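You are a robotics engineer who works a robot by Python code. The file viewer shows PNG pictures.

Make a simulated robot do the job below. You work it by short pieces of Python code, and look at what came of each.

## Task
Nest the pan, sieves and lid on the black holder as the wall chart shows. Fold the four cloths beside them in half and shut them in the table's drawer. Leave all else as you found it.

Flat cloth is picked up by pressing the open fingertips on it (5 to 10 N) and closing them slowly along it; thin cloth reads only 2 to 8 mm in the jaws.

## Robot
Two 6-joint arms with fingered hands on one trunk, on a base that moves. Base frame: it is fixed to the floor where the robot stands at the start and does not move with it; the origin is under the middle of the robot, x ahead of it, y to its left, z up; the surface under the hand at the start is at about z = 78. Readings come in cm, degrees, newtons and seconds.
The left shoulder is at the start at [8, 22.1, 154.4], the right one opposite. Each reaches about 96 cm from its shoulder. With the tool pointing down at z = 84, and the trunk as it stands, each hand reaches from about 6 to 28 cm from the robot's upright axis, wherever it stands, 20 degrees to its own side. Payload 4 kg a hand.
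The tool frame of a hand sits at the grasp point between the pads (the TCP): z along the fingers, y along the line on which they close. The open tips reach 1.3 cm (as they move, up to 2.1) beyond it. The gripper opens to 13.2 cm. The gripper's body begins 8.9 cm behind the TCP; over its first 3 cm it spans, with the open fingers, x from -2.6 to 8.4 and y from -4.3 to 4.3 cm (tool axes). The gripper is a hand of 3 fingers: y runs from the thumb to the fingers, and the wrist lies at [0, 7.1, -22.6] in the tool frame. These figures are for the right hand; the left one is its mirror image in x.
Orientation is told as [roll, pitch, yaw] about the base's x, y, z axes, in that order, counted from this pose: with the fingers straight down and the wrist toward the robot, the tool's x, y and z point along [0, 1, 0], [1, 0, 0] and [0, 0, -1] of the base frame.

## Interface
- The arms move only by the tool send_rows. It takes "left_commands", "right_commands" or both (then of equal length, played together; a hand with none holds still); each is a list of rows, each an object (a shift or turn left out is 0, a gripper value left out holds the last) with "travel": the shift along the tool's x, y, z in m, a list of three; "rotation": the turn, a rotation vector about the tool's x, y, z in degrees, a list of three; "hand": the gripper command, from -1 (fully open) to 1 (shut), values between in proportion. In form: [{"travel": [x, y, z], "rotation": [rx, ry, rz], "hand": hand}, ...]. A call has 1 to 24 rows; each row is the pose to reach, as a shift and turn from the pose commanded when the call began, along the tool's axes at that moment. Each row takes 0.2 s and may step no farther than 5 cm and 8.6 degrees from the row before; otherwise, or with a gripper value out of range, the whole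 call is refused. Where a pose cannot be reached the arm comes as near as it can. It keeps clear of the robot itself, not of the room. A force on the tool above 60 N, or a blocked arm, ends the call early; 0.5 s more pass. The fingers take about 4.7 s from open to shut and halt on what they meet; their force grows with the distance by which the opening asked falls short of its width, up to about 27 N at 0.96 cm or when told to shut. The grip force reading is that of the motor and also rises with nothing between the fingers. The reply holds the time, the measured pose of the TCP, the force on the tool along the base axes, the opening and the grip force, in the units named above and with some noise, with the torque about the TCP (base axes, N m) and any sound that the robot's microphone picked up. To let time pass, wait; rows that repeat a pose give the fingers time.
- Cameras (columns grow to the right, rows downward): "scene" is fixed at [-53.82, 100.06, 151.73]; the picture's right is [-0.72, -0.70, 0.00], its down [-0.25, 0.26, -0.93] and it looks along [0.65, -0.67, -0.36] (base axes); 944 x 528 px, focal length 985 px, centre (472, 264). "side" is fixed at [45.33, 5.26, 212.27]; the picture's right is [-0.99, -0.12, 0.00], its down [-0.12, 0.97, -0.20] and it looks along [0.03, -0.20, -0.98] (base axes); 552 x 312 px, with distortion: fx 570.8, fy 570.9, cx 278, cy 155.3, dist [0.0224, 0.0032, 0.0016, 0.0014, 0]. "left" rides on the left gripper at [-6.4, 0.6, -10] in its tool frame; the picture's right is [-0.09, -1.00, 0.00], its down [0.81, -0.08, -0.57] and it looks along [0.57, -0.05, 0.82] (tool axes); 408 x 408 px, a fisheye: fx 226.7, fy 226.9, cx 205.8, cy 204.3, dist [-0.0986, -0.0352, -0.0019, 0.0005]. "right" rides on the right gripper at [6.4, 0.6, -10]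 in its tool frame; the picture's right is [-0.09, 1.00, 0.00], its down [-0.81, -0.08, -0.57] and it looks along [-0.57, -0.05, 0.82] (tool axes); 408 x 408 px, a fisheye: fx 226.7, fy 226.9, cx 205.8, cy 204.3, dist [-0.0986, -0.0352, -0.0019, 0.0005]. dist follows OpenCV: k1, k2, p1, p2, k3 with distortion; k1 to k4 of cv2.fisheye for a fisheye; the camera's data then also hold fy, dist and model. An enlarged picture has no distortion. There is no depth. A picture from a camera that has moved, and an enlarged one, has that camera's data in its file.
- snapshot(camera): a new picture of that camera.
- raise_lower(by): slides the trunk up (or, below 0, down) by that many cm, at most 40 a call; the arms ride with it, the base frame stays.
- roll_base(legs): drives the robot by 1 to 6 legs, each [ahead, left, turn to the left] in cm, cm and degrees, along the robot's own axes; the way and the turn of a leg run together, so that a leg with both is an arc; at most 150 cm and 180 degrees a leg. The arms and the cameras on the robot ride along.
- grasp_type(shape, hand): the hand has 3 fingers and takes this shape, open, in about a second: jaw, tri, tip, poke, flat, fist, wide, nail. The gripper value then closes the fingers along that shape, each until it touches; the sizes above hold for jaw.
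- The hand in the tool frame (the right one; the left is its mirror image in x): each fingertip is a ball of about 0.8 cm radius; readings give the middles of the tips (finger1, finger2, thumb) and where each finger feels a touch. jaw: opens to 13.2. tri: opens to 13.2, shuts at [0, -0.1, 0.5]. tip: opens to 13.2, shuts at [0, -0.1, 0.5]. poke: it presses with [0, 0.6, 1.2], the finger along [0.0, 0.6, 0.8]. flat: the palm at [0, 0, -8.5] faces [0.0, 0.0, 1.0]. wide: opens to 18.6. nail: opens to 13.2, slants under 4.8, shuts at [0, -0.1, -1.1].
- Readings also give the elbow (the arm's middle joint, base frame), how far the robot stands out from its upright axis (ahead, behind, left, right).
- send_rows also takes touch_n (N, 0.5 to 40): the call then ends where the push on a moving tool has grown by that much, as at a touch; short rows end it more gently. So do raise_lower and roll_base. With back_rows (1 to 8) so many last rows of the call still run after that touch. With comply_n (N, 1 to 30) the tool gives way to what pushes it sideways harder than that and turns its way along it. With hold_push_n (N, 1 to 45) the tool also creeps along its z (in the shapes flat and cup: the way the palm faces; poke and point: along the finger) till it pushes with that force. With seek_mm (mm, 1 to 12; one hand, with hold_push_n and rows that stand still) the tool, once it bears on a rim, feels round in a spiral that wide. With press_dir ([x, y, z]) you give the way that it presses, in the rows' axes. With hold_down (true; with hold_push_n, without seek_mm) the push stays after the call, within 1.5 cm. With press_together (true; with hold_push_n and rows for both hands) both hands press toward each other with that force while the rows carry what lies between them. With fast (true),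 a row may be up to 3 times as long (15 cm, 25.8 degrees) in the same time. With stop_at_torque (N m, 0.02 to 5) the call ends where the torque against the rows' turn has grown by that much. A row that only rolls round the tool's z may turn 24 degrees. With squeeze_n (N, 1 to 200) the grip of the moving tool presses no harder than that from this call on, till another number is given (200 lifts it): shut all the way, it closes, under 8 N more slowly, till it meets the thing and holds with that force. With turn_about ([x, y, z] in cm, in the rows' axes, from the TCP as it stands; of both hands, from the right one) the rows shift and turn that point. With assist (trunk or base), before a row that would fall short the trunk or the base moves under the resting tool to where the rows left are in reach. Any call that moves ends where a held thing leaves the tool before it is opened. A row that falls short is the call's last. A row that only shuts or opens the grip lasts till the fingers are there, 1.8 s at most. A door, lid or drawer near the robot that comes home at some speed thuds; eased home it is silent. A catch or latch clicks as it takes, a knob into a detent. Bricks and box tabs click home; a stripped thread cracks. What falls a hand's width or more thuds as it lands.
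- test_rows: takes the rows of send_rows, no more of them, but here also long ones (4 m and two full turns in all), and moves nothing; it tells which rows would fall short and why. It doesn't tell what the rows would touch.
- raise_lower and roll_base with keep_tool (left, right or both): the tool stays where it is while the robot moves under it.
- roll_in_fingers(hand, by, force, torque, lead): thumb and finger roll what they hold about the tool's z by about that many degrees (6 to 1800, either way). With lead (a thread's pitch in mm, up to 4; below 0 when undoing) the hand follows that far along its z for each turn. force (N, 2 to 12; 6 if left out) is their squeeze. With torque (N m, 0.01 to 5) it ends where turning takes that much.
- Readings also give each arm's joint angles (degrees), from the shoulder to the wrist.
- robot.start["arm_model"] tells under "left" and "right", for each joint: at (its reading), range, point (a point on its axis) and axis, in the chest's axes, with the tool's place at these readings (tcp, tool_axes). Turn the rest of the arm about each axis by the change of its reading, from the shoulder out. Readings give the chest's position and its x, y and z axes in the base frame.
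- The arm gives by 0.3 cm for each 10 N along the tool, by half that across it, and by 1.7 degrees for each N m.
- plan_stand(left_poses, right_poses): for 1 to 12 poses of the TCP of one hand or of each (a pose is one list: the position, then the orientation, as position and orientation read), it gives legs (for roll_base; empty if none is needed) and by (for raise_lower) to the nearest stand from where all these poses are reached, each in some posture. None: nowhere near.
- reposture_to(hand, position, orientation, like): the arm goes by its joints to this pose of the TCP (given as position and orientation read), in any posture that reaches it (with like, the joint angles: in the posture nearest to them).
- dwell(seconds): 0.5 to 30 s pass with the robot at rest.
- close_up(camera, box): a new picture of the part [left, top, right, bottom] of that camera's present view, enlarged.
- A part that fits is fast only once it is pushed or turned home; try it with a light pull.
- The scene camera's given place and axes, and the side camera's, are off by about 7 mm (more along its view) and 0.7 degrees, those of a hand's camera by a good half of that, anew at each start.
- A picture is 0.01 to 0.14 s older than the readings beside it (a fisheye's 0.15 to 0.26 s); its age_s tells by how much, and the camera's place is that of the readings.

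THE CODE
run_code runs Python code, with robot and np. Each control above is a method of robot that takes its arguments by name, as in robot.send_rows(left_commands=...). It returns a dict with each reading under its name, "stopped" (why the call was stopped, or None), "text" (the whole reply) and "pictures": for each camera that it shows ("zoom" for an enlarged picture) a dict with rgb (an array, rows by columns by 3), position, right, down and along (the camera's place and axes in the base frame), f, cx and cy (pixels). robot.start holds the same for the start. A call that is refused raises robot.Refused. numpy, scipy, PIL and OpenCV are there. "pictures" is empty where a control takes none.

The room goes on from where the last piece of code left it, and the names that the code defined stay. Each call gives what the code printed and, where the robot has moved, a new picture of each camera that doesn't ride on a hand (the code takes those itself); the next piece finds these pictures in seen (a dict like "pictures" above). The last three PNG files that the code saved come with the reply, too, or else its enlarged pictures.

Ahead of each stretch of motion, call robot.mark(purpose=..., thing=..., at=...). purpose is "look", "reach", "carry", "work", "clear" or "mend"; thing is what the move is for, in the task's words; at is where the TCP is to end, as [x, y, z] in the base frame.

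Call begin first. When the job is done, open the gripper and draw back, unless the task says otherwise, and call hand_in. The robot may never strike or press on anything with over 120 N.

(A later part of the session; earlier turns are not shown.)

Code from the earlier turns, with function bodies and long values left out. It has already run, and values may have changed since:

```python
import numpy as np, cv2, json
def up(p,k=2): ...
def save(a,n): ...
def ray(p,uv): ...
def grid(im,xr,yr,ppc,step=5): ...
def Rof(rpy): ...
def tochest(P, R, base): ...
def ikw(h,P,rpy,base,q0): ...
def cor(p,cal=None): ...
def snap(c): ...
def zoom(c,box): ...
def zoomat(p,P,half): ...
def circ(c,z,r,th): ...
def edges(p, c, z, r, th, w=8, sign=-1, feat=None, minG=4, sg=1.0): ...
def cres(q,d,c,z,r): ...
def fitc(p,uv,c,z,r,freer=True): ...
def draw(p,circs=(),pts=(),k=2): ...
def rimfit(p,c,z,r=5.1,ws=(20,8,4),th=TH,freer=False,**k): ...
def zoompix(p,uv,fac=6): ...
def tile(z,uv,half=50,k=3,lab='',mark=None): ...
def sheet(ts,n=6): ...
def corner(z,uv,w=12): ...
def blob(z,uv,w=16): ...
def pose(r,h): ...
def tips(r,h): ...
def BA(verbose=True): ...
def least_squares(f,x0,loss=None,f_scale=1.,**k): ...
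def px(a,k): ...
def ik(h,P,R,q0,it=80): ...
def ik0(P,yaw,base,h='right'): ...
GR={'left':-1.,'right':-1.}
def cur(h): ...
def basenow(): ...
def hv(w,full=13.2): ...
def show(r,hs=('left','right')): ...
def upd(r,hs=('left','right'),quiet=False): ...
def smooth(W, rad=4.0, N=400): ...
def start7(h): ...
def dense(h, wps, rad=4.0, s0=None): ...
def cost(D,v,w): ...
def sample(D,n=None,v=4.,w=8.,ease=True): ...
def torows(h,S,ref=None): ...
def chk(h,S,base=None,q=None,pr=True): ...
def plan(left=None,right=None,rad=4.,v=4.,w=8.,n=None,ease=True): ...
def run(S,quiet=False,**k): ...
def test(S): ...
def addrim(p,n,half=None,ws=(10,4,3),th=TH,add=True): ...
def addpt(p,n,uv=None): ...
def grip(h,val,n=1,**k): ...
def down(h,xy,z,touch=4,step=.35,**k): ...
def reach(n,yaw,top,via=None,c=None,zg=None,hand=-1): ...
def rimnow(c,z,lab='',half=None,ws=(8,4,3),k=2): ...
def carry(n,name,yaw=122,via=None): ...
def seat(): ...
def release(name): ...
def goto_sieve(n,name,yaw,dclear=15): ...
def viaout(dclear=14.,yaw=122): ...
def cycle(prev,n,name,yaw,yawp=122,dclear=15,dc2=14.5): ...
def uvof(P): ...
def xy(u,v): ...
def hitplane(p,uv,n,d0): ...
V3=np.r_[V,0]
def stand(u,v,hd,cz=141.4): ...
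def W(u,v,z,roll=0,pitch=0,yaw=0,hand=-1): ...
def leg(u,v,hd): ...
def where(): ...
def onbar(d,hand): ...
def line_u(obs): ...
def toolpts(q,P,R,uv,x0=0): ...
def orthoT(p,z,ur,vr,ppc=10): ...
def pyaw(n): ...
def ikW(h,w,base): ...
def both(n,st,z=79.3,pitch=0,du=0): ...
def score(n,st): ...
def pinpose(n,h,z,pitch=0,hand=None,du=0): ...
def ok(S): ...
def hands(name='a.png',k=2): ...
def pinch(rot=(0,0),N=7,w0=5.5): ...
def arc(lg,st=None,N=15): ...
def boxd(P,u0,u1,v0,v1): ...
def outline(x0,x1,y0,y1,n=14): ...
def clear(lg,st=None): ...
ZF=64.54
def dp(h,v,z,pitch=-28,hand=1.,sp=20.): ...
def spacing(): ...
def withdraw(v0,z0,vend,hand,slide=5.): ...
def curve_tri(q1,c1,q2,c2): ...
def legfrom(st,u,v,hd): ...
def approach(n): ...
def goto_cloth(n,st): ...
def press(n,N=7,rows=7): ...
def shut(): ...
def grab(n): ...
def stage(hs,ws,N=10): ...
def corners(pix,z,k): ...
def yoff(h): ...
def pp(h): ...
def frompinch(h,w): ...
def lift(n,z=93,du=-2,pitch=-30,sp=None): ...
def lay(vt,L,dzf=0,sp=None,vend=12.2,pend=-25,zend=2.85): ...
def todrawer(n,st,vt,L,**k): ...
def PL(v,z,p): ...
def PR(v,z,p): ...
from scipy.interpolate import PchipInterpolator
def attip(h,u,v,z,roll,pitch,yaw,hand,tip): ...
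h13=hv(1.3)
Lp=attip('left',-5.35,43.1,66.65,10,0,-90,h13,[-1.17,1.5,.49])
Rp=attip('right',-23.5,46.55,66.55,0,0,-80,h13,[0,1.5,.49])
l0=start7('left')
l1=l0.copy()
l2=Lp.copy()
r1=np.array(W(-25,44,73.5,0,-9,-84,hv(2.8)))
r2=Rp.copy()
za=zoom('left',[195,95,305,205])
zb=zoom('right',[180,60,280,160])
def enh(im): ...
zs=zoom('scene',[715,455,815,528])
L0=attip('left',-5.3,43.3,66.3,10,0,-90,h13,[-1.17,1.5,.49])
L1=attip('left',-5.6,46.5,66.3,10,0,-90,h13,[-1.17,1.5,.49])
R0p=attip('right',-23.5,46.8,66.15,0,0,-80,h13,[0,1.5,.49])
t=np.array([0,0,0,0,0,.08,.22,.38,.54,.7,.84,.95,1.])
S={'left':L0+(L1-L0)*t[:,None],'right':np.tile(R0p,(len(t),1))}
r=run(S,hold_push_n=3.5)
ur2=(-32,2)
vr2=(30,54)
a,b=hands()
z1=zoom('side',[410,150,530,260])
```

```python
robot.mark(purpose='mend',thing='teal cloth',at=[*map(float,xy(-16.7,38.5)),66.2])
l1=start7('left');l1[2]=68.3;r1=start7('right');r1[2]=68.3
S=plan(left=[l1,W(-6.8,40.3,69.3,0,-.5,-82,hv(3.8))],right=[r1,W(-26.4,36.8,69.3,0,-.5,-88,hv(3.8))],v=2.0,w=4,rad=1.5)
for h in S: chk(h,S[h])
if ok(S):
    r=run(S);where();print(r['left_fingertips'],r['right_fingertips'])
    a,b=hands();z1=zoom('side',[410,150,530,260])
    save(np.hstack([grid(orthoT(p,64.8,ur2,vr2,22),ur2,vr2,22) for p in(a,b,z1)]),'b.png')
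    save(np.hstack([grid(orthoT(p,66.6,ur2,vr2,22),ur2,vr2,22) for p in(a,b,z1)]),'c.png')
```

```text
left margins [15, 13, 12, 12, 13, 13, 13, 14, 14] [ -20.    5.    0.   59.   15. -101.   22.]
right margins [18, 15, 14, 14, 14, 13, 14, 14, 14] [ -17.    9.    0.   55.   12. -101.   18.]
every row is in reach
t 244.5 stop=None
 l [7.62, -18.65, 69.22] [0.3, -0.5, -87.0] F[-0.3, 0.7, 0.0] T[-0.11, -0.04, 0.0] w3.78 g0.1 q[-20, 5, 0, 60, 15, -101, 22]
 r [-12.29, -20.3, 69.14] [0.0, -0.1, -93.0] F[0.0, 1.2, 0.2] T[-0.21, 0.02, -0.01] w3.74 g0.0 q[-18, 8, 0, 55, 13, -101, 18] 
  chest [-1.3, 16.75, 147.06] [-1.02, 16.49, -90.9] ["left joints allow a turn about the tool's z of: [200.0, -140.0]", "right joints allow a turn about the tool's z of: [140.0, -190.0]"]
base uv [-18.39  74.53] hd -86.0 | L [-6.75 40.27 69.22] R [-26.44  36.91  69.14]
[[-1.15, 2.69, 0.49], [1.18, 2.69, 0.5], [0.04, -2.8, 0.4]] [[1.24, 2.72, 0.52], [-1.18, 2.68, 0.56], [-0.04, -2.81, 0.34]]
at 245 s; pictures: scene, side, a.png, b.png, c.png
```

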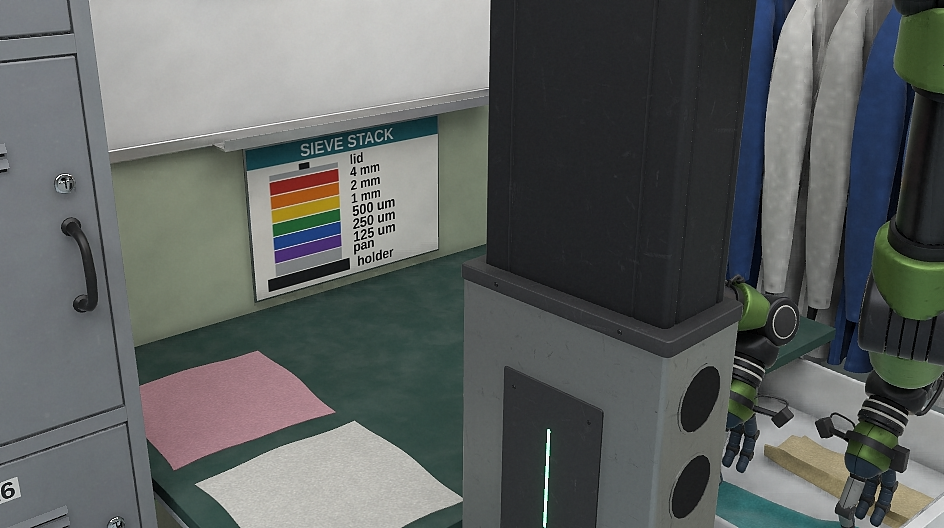

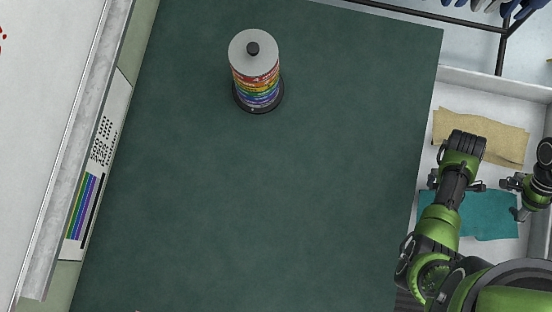

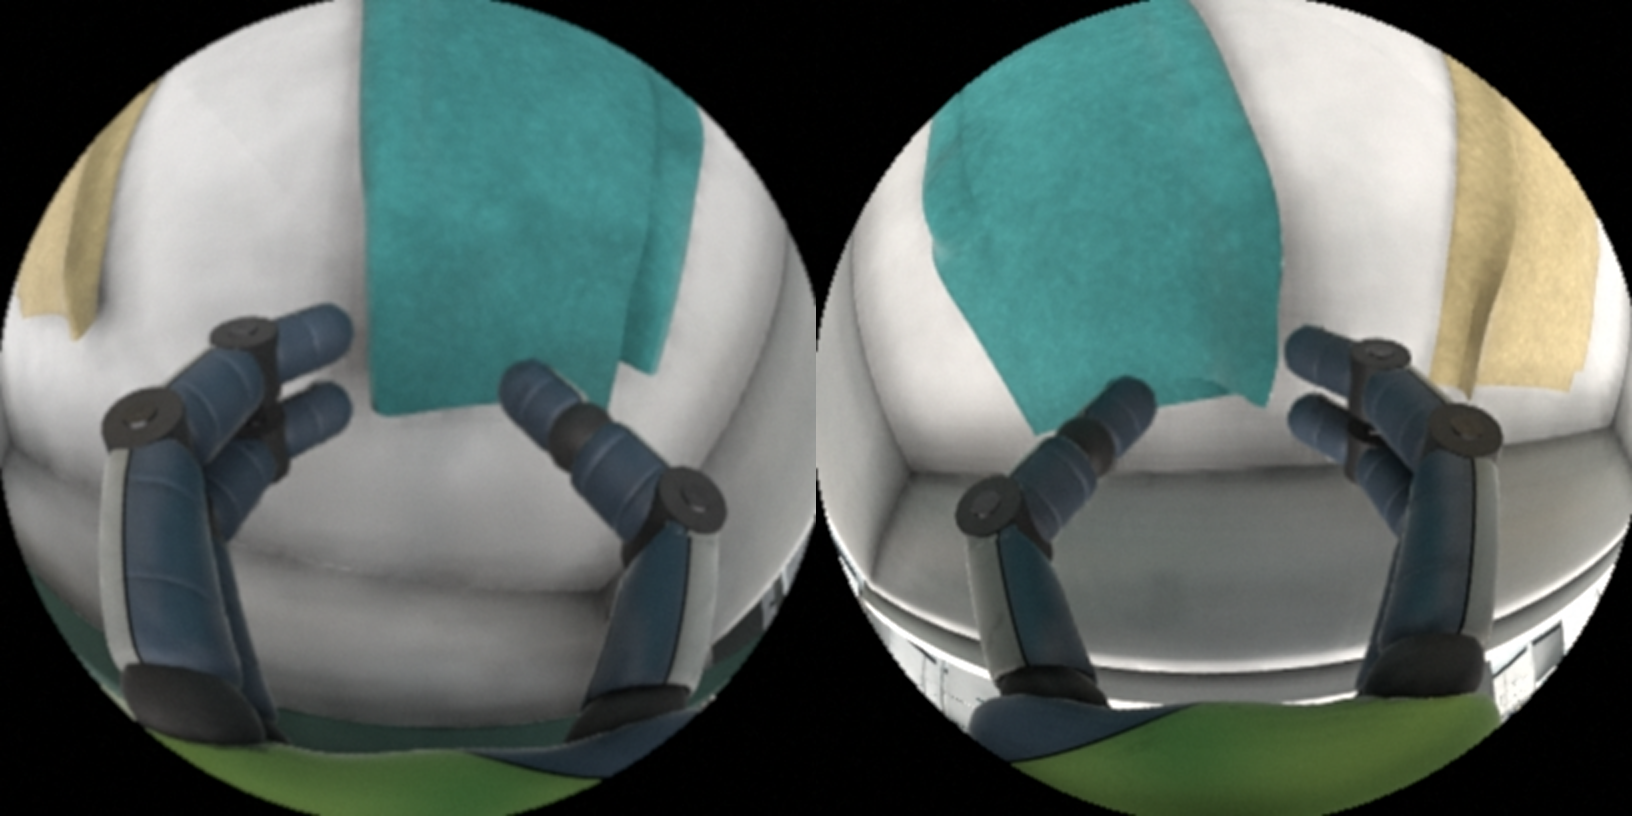

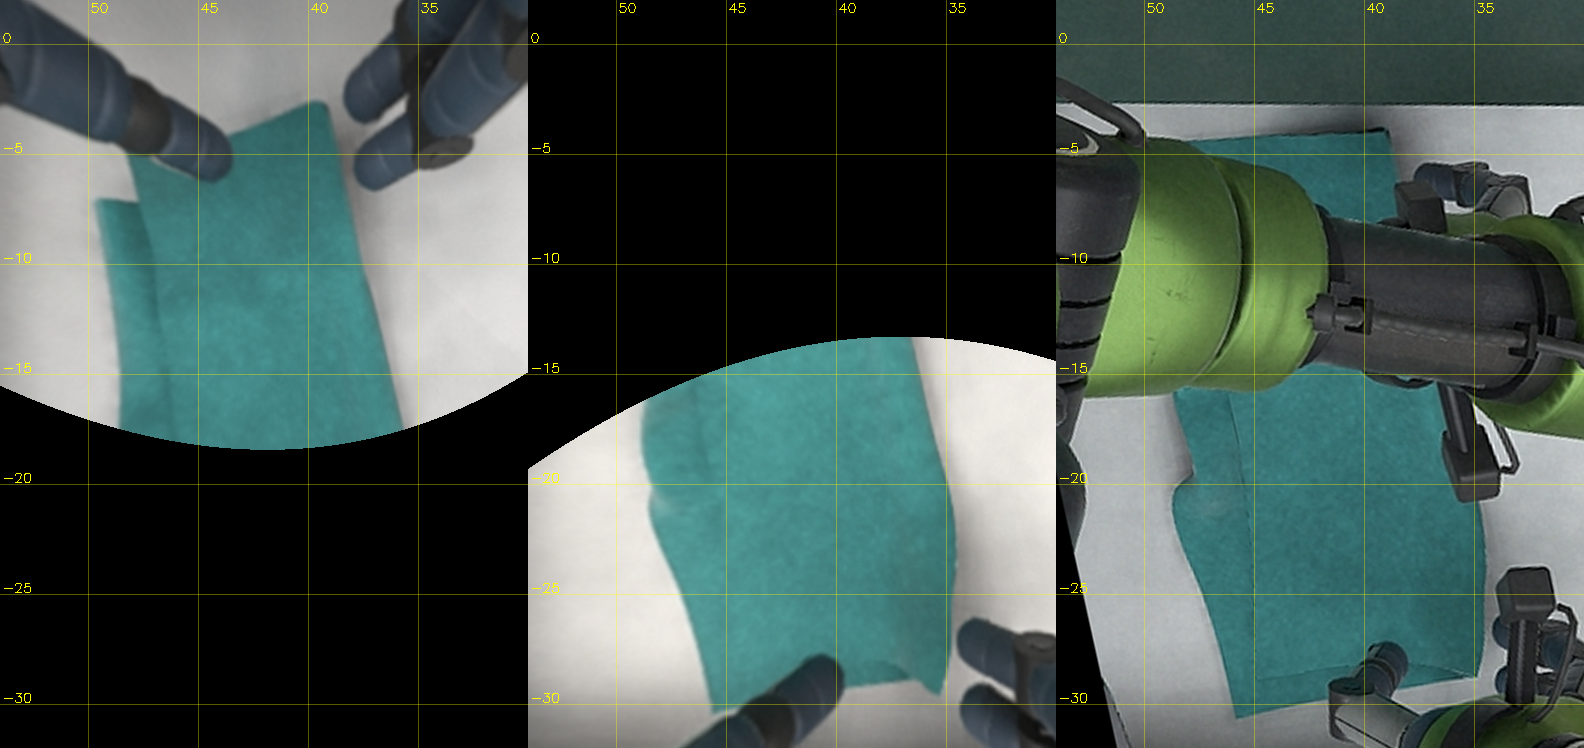

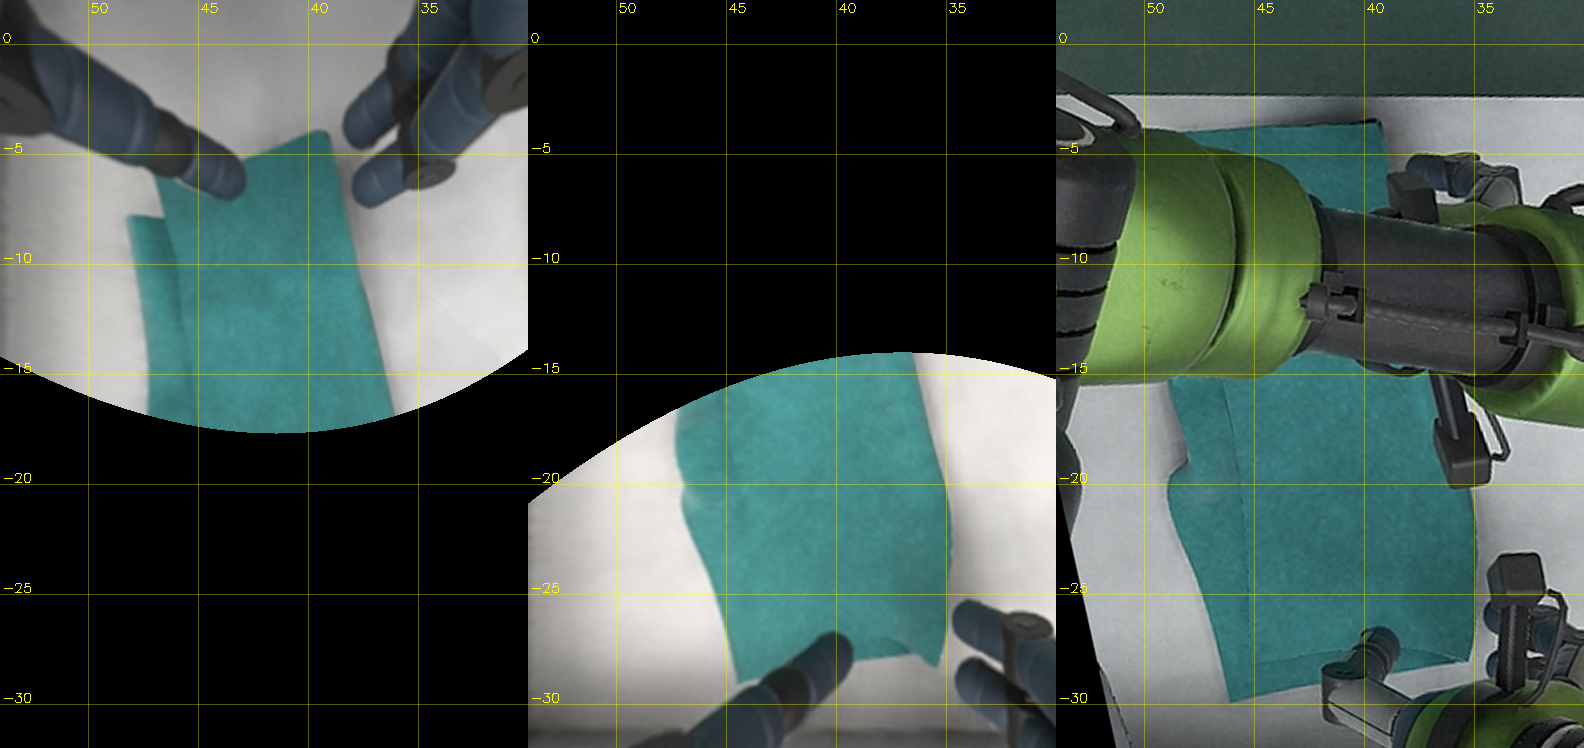

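```python
Lq=np.array(W(-6.9,39.9,66.2,0,0,-80,hv(3.8)));Rq=np.array(W(-25.8,36.35,66.2,0,0,-88,hv(3.8)))
l1=Lq.copy();l1[2]=68.2;r1=Rq.copy();r1[2]=68.2
S=plan(left=[l1,Lq],right=[r1,Rq],v=1.2,w=4,rad=.8)
r=run(S);where()
Lq[2]=Rq[2]=66.05
r=run({'left':np.tile(Lq,(3,1)),'right':np.tile(Rq,(3,1))},hold_push_n=3)
r=robot.send_rows(left_commands=[{'hand':1.}]*2,right_commands=[{'hand':1.}]*2,hold_push_n=3)
GR['left']=GR['right']=1.;upd(r);print(r['left_fingertips'],r['right_fingertips']);where()
a,b=hands();z1=zoom('side',[410,150,530,260]);z2=zoom('scene',[700,420,944,528])
save(np.hstack([grid(orthoT(p,64.8,ur2,vr2,22),ur2,vr2,22) for p in(a,b,z1)]),'b.png');save(up(z2,1.6),'c.png')
```

```text
t 246.1 stop=None
 l [7.38, -18.99, 66.17] [-0.3, 0.2, -85.0] F[-0.1, 0.1, 0.1] T[-0.03, -0.02, 0.01] w3.78 g0.1 q[-19, 10, 0, 46, 16, -94, 20]
 r [-11.67, -20.93, 66.22] [0.0, -0.1, -93.0] F[-0.7, 0.3, 0.4] T[-0.05, -0.11, -0.03] w3.74 g0.0 q[-18, 15, 0, 40, 13, -93, 16] 
  chest [-1.29, 16.74, 147.06] [-1.02, 16.49, -90.9] ["left joints allow a turn about the tool's z of: [200.0, -130.0]", "right joints allow a turn about the tool's z of: [140.0, -190.0]"]
base uv [-18.39  74.53] hd -86.0 | L [-6.96 39.91 66.17] R [-25.77  36.33  66.22]
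t 247.1 stop=None
 l [7.43, -18.95, 65.94] [0.0, -0.1, -85.0] F[-0.1, -0.2, 2.7] T[0.04, -0.01, 0.03] w3.78 g0.0 q[-19, 10, 0, 46, 16, -93, 21]
 r [-11.7, -20.95, 65.93] [0.0, 0.0, -93.0] F[-1.3, 1.4, 4.0] T[-0.04, -0.05, 0.03] w3.78 g0.0 q[-18, 16, 0, 38, 13, -92, 16] 
  chest [-1.3, 16.8, 147.08] [-1.02, 16.49, -90.9] ['left_mean force: [-0.38, 0.02, 2.01]', 'right_mean force: [-0.42, 0.74, 1.86]', "left joints allow a turn about the tool's z of: [200.0, -130.0]", "right joints allow a turn about the tool's z of: [140.0, -190.0]"]
t 249.7 stop=None
 l [7.39, -18.99, 66.16] [-0.1, -0.1, -85.0] F[-2.1, 0.4, 4.6] T[0.05, 0.01, 0.02] w0.00 g27.5 q[-19, 10, 0, 46, 16, -94, 21]
 r [-11.63, -20.92, 66.09] [0.1, -0.1, -93.0] F[1.5, 1.2, 4.1] T[-0.09, -0.06, -0.03] w0.06 g27.2 q[-18, 15, 0, 39, 13, -92, 16] 
  chest [-1.29, 16.81, 147.07] [-1.02, 16.49, -90.9] ['left_mean force: [-2.21, -0.16, 4.21]', 'right_mean force: [1.49, 1.05, 3.93]', "left joints allow a turn about the tool's z of: [200.0, -130.0]", "right joints allow a turn about the tool's z of: [140.0, -190.0]"]
[[-1.17, 0.51, 0.48], [1.23, 0.39, 0.45], [0.05, -0.86, 0.42]] [[1.32, 0.43, 0.55], [-1.22, 0.38, 0.48], [0.0, -1.3, 0.4]]
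base uv [-18.39  74.53] hd -86.0 | L [-6.95 39.91 66.16] R [-25.73  36.35  66.09]
at 250 s; pictures: scene, side, a.png, b.png, c.png
```

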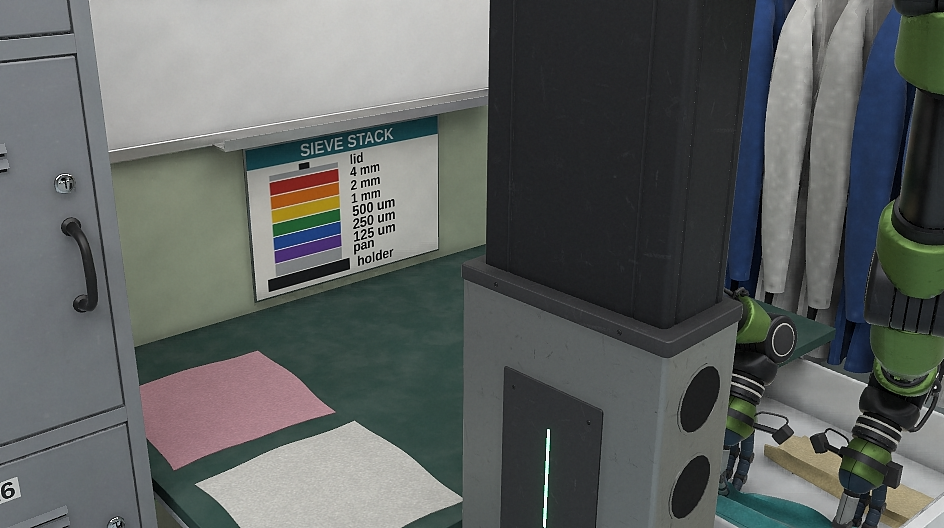

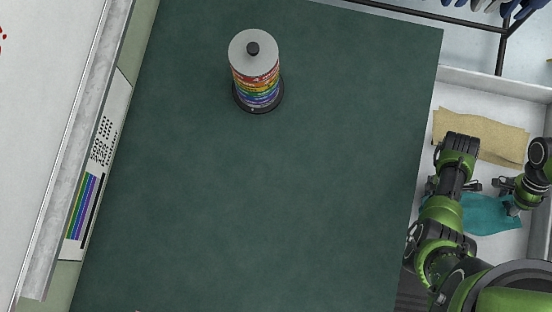

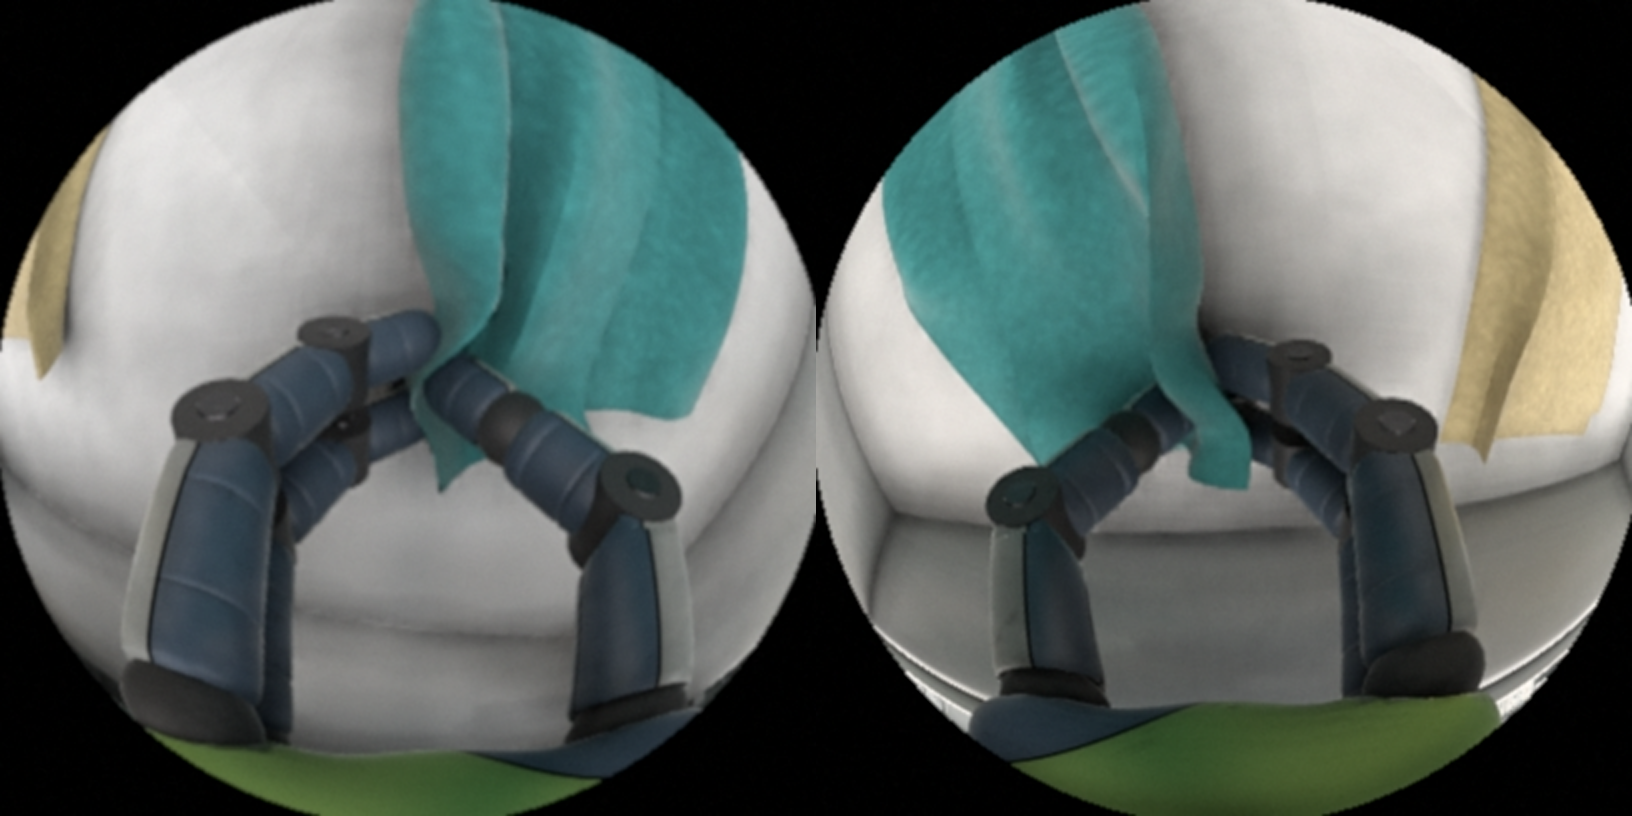

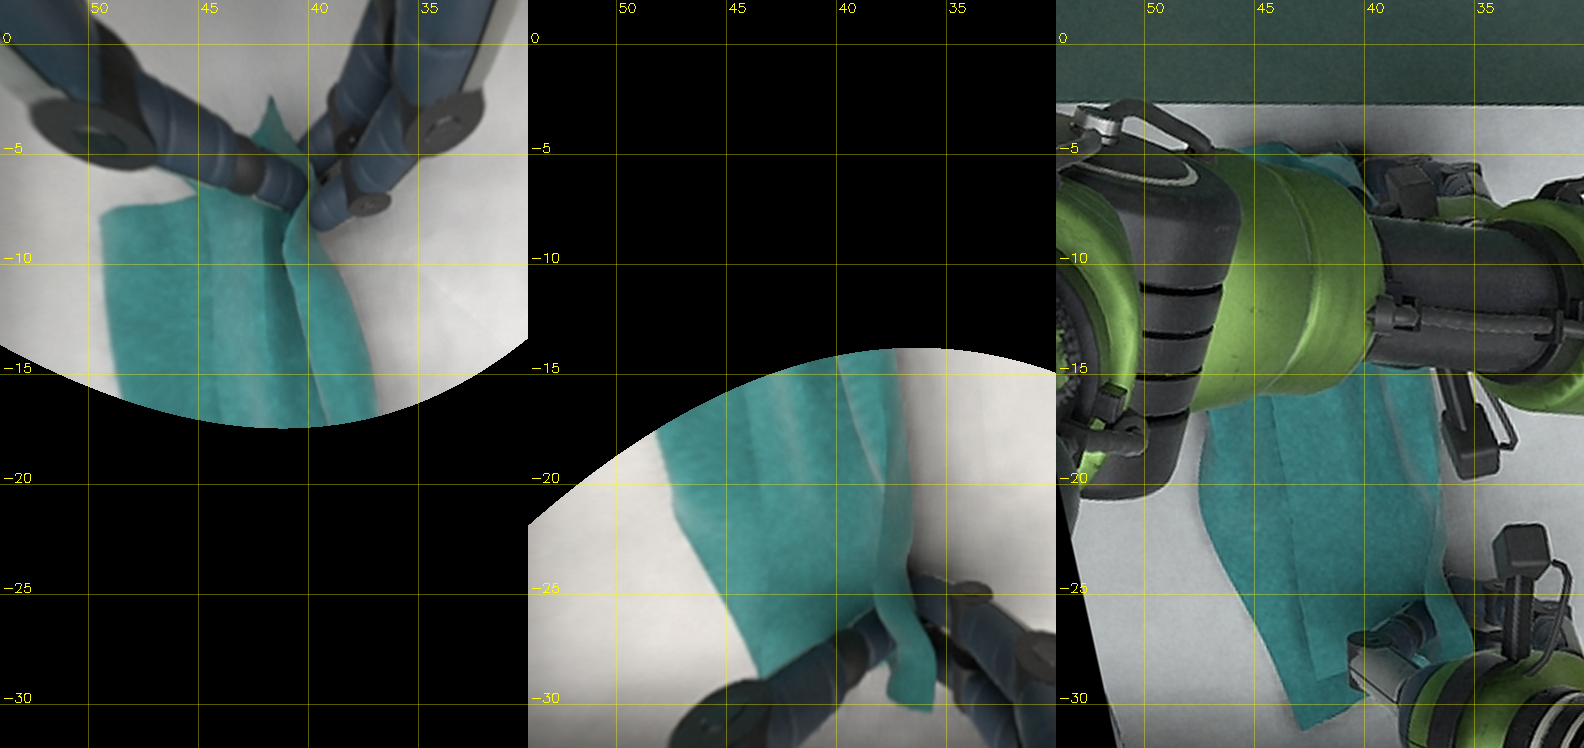

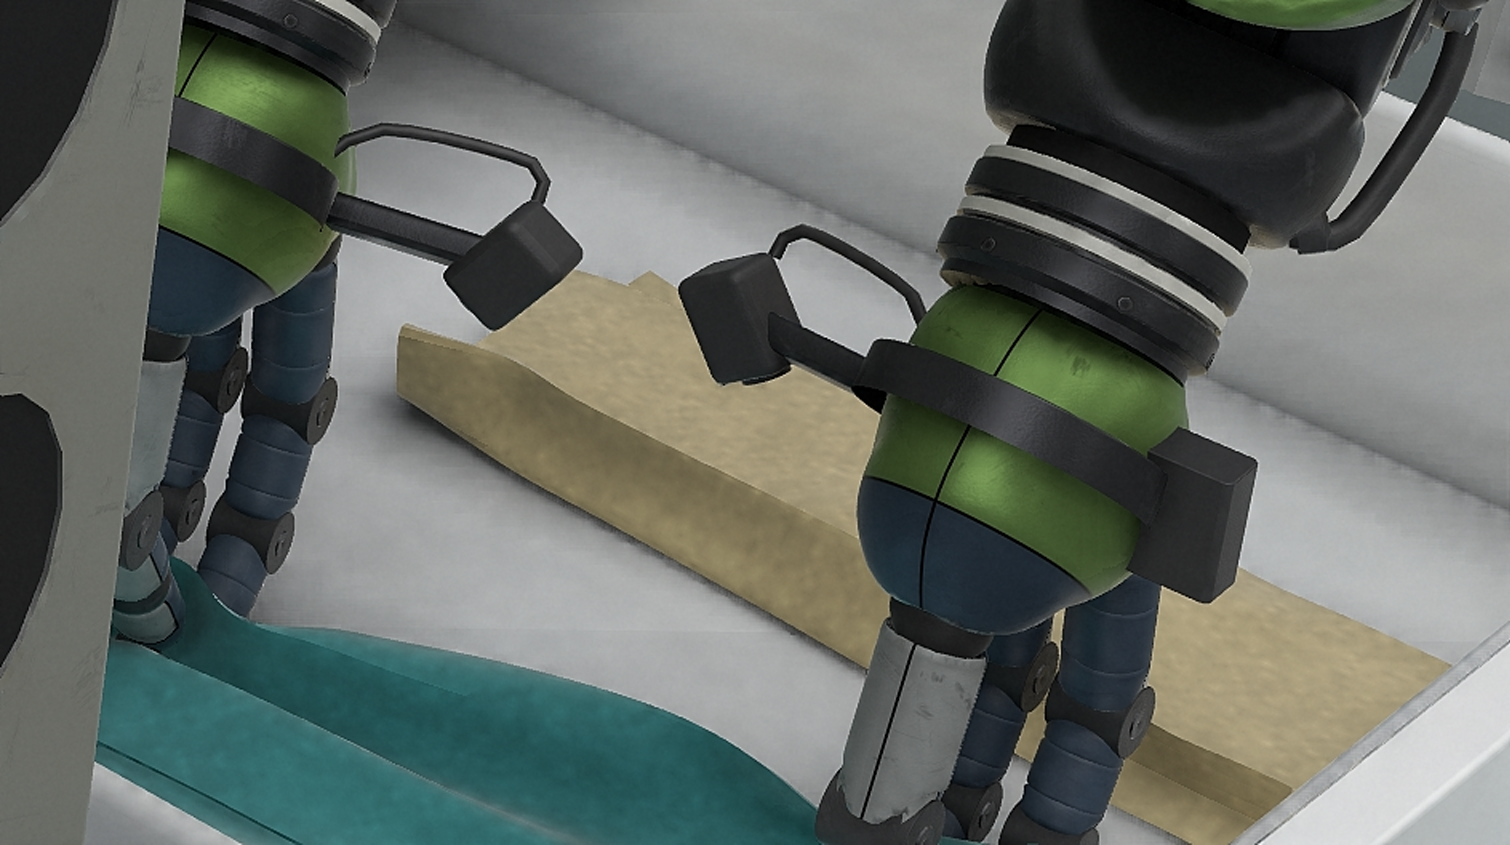

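```python
robot.mark(purpose='mend',thing='teal cloth',at=[*map(float,xy(-16.3,40.5)),77.5])
S=plan(left=[W(-6.95,40.5,69.5,0,-2,-82,1.),W(-6.95,40.5,78.6,0,-9,-90,1.)],right=[W(-25.7,37.6,69,0,-2,-88,1.),W(-25.7,40.5,76.4,0,-8,-90,1.)],v=1.4,w=5,rad=2)
for h in S: chk(h,S[h])
if ok(S):
    r=run(S);where();print(r['left_fingertips'],r['right_fingertips'])
    a,b=hands();z1=zoom('side',[410,150,530,260]);z2=zoom('scene',[700,400,944,528])
    save(up(z1,1.5),'b.png');save(up(z2,1.6),'c.png')
```

```text
left margins [20, 17, 15, 12, 11, 9, 7, 5, 4, 2, 2] [ -23.   -6.    0.   90.   11. -113.   21.]
right margins [21, 18, 16, 14, 12, 11, 10, 9, 8, 7, 6] [ -22.   -7.    0.   87.   15. -109.   28.]
every row is in reach
t 252.5 stop=None
 l [7.41, -18.44, 78.49] [0.3, -8.7, -94.7] F[-0.5, 0.5, -0.7] T[-0.09, 0.0, 0.0] w0.00 g27.1 q[-23, -6, 0, 90, 11, -113, 21]
 r [-11.3, -16.85, 76.37] [-0.3, -7.9, -94.8] F[0.7, 1.4, -0.1] T[-0.24, 0.0, -0.03] w0.06 g26.9 q[-23, -7, 0, 87, 14, -109, 28] 
  chest [-1.29, 16.83, 147.06] [-1.02, 16.49, -90.9] ["left joints allow a turn about the tool's z of: [10.0, -140.0]", "right joints allow a turn about the tool's z of: [130.0, -200.0]"]
base uv [-18.39  74.53] hd -86.0 | L [-6.98 40.46 78.49] R [-25.75  40.43  76.37]
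[[-1.17, 0.51, 0.48], [1.23, 0.39, 0.45], [0.08, -0.76, 0.36]] [[1.32, 0.43, 0.55], [-1.22, 0.38, 0.48], [0.04, -1.17, 0.41]]
at 254 s; pictures: scene, side, a.png, b.png, c.png
```

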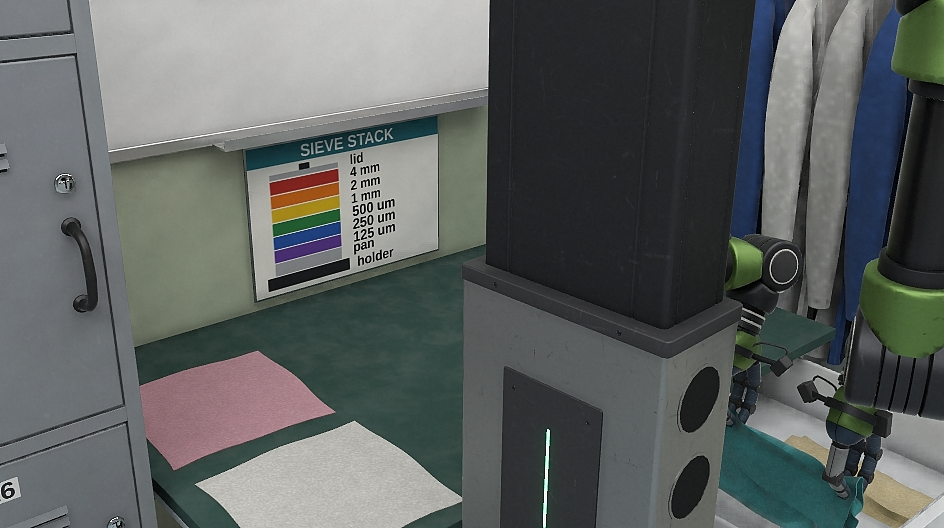

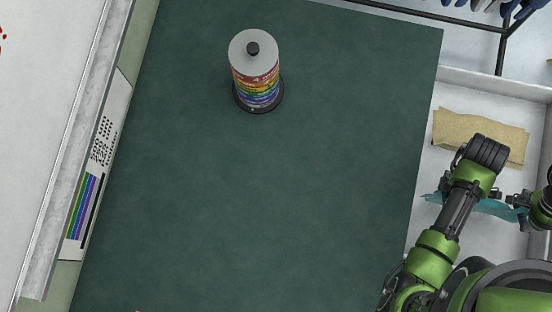

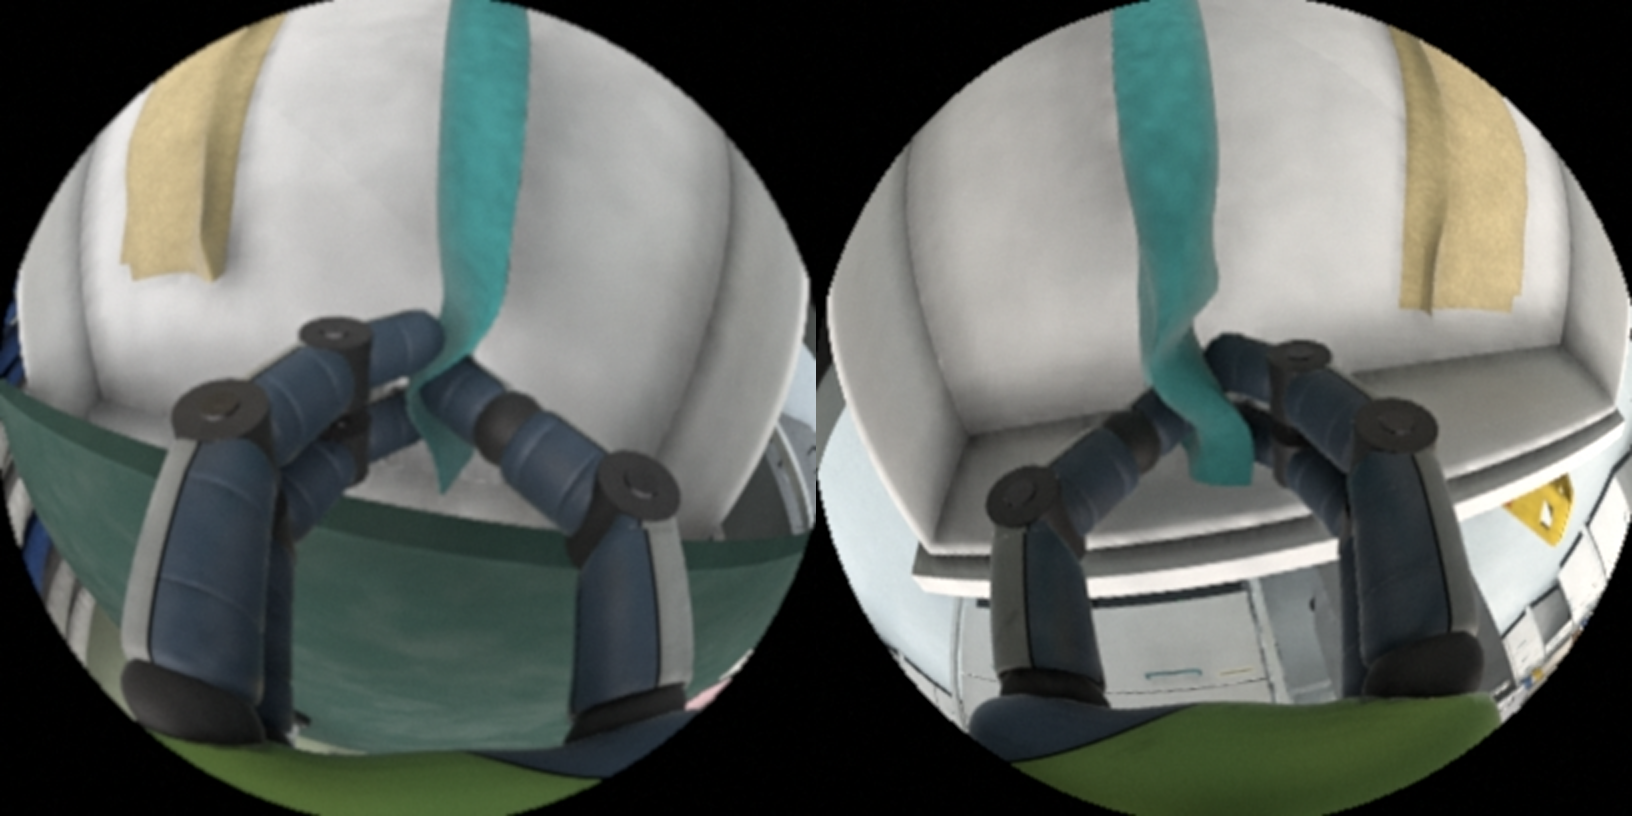

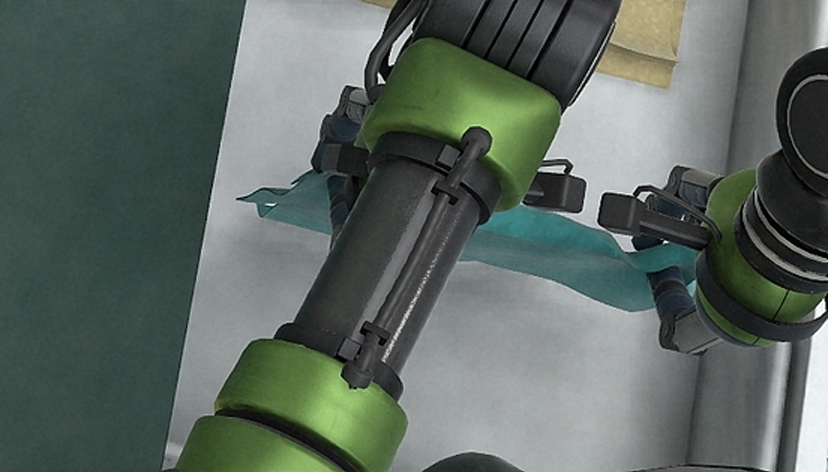

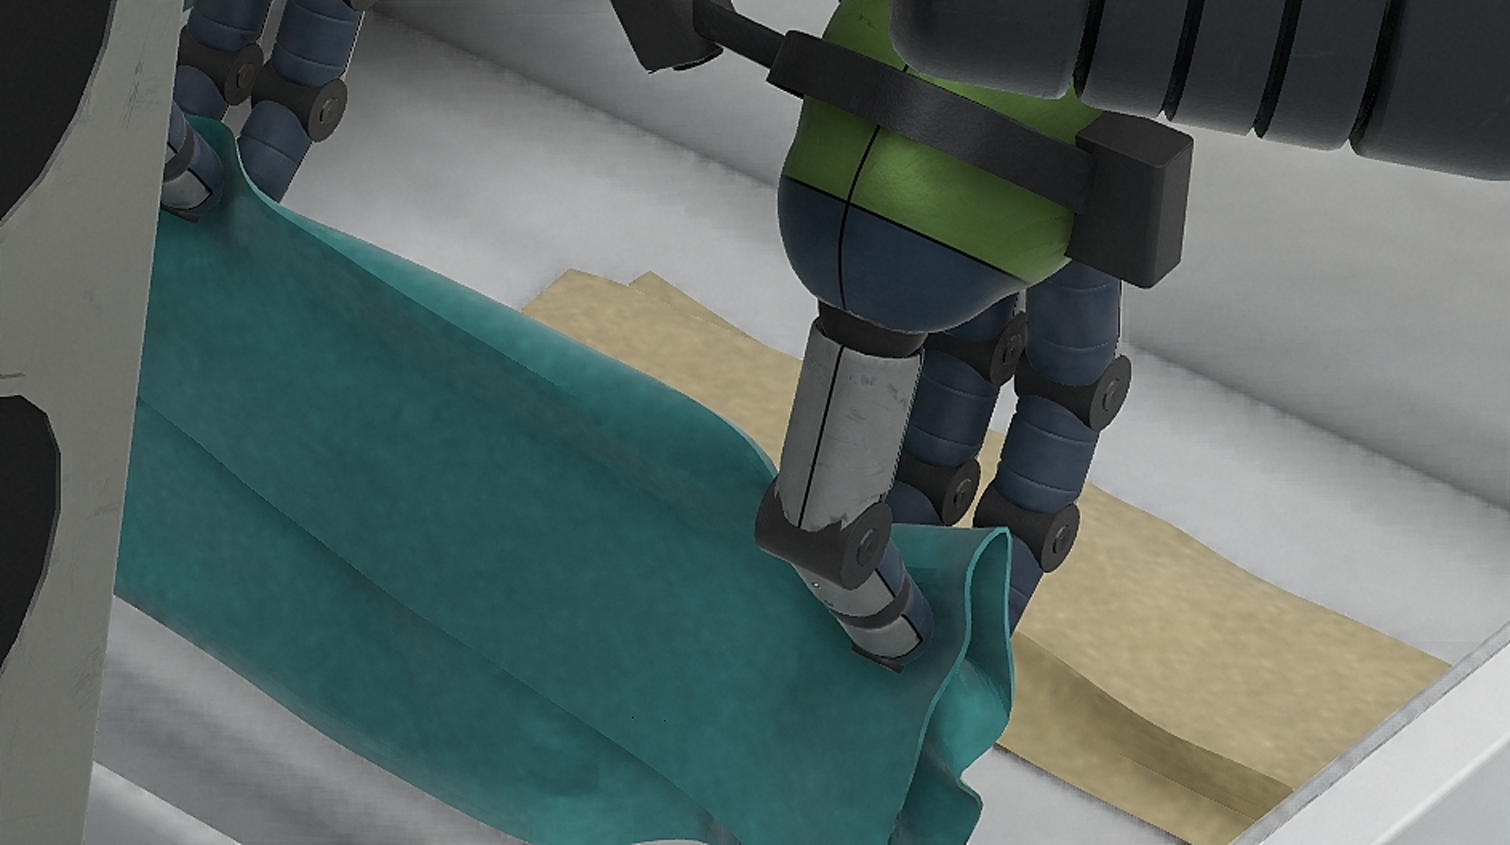

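```python
print(z2['rgb'].shape,z1['rgb'].shape)
q=cor(z2)
def onv(p,uv,v,k):
    q=cor(p);d=ray(q,np.array(uv,float).reshape(-1,2)/k);o=np.array(q['position'],float);P0=np.r_[xy(0,v),0];t=((P0-o)@V3)/(d@V3);return uvof(o+d*t[:,None])
print('near edge',onv(z2,[(140,400),(240,485),(380,595),(530,692),(650,770),(735,840)],41.8,1.6).round(1))
print('far edge',onv(z2,[(115,595),(250,680),(400,775),(520,840),(680,842)],41.2,1.6).round(1))
```

```text
(528, 944, 3) (315, 552, 3)
near edge [[ -7.   41.8  72.2]
 [ -9.9  41.8  71.3]
 [-13.9  41.8  70.3]
 [-18.   41.8  69.8]
 [-21.1  41.8  69.4]
 [-23.3  41.8  68.8]]
far edge [[ -6.5  41.2  66.2]
 [-10.5  41.2  65.8]
 [-14.7  41.2  65.4]
 [-18.   41.2  65.4]
 [-21.8  41.2  67.5]]
at 254 s; pictures: none, as the robot has not moved
```

```python
def track(keys,n=None):
    S={}
    for h,ks in keys.items():
        w=np.vstack([start7(h)]+[k[1] for k in ks]);w[0,5]+=360*np.round((w[1,5]-w[0,5])/360)
        tk=np.array([0]+[k[0] for k in ks]);S[h]=PchipInterpolator(tk,w)(np.arange(1,int(round(tk[-1]))+1));chk(h,S[h])
    return S
def KL(t,v,z,p,hand=1.,u=-6.95): return (t,W(u,v,ZF+z,0,p,-90,hand))
def KR(t,v,z,p,hand=1.,u=-25.7): return (t,W(u,v,ZF+z,0,p,-90,hand))
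def look(n=22):
    global a,b,z1,z2
    a,b=hands();z1=zoom('side',[410,140,530,260]);z2=zoom('scene',[700,400,944,528])
    save(np.hstack([grid(orthoT(p,64.8,(-33,2),(27,56),18),(-33,2),(27,56),18) for p in(a,b,z1)]),'b.png');save(up(z2,1.6),'c.png')
robot.mark(purpose='mend',thing='teal cloth',at=[*map(float,xy(-16.3,44)),66.4])
S=track({'left':[KL(3,36,13.7,-10),KL(5,37.2,12.3,-9),KL(8,41.5,9.7,-6),KL(11,46,7,-2),KL(12.5,46.1,6.1,0),KL(16,43.2,4.7,4)],
         'right':[KR(3,36,11.9,-9),KR(5,37.2,11.2,-8),KR(8,41.5,10,-6),KR(11,45.5,9,-3),KR(12.5,45.6,8.2,-1),KR(16,42.5,6.8,3)]})
if ok(S):
    r=run(S);where();print(r['left_fingertips'],r['right_fingertips']);look()
```

```text
left margins [2, 3, 3, 4, 5, 6, 6, 7, 8, 8, 9, 9, 9, 9, 9, 10] [ -22.    5.    0.   58.   13. -105.   16.]
right margins [6, 7, 7, 7, 7, 7, 8, 8, 8, 8, 8, 8, 8, 8, 7, 7] [ -21.    0.    0.   68.   17. -108.   24.]
every row is in reach
t 258.4 stop=None
 l [7.69, -15.73, 69.25] [0.0, 3.7, -95.1] F[-0.6, 0.0, 0.5] T[-0.03, 0.02, 0.02] w0.00 g27.1 q[-22, 4, 0, 60, 13, -106, 16]
 r [-11.05, -14.81, 71.27] [0.1, 2.9, -94.8] F[0.5, 1.1, 0.0] T[-0.2, -0.02, -0.01] w0.06 g27.1 q[-21, 0, 0, 68, 18, -108, 24] 
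  chest [-1.3, 16.78, 147.06] [-1.02, 16.49, -90.9] ["left joints allow a turn about the tool's z of: [190.0, -150.0]", "right joints allow a turn about the tool's z of: [140.0, -200.0]"]
base uv [-18.39  74.53] hd -86.0 | L [-6.93 43.18 69.25] R [-25.68  42.48  71.27]
[[-1.17, 0.51, 0.48], [1.23, 0.39, 0.45], [-0.04, -0.59, 0.45]] [[1.32, 0.43, 0.55], [-1.22, 0.38, 0.48], [0.02, -1.32, 0.4]]
at 260 s; pictures: scene, side, a.png, b.png, c.png
```

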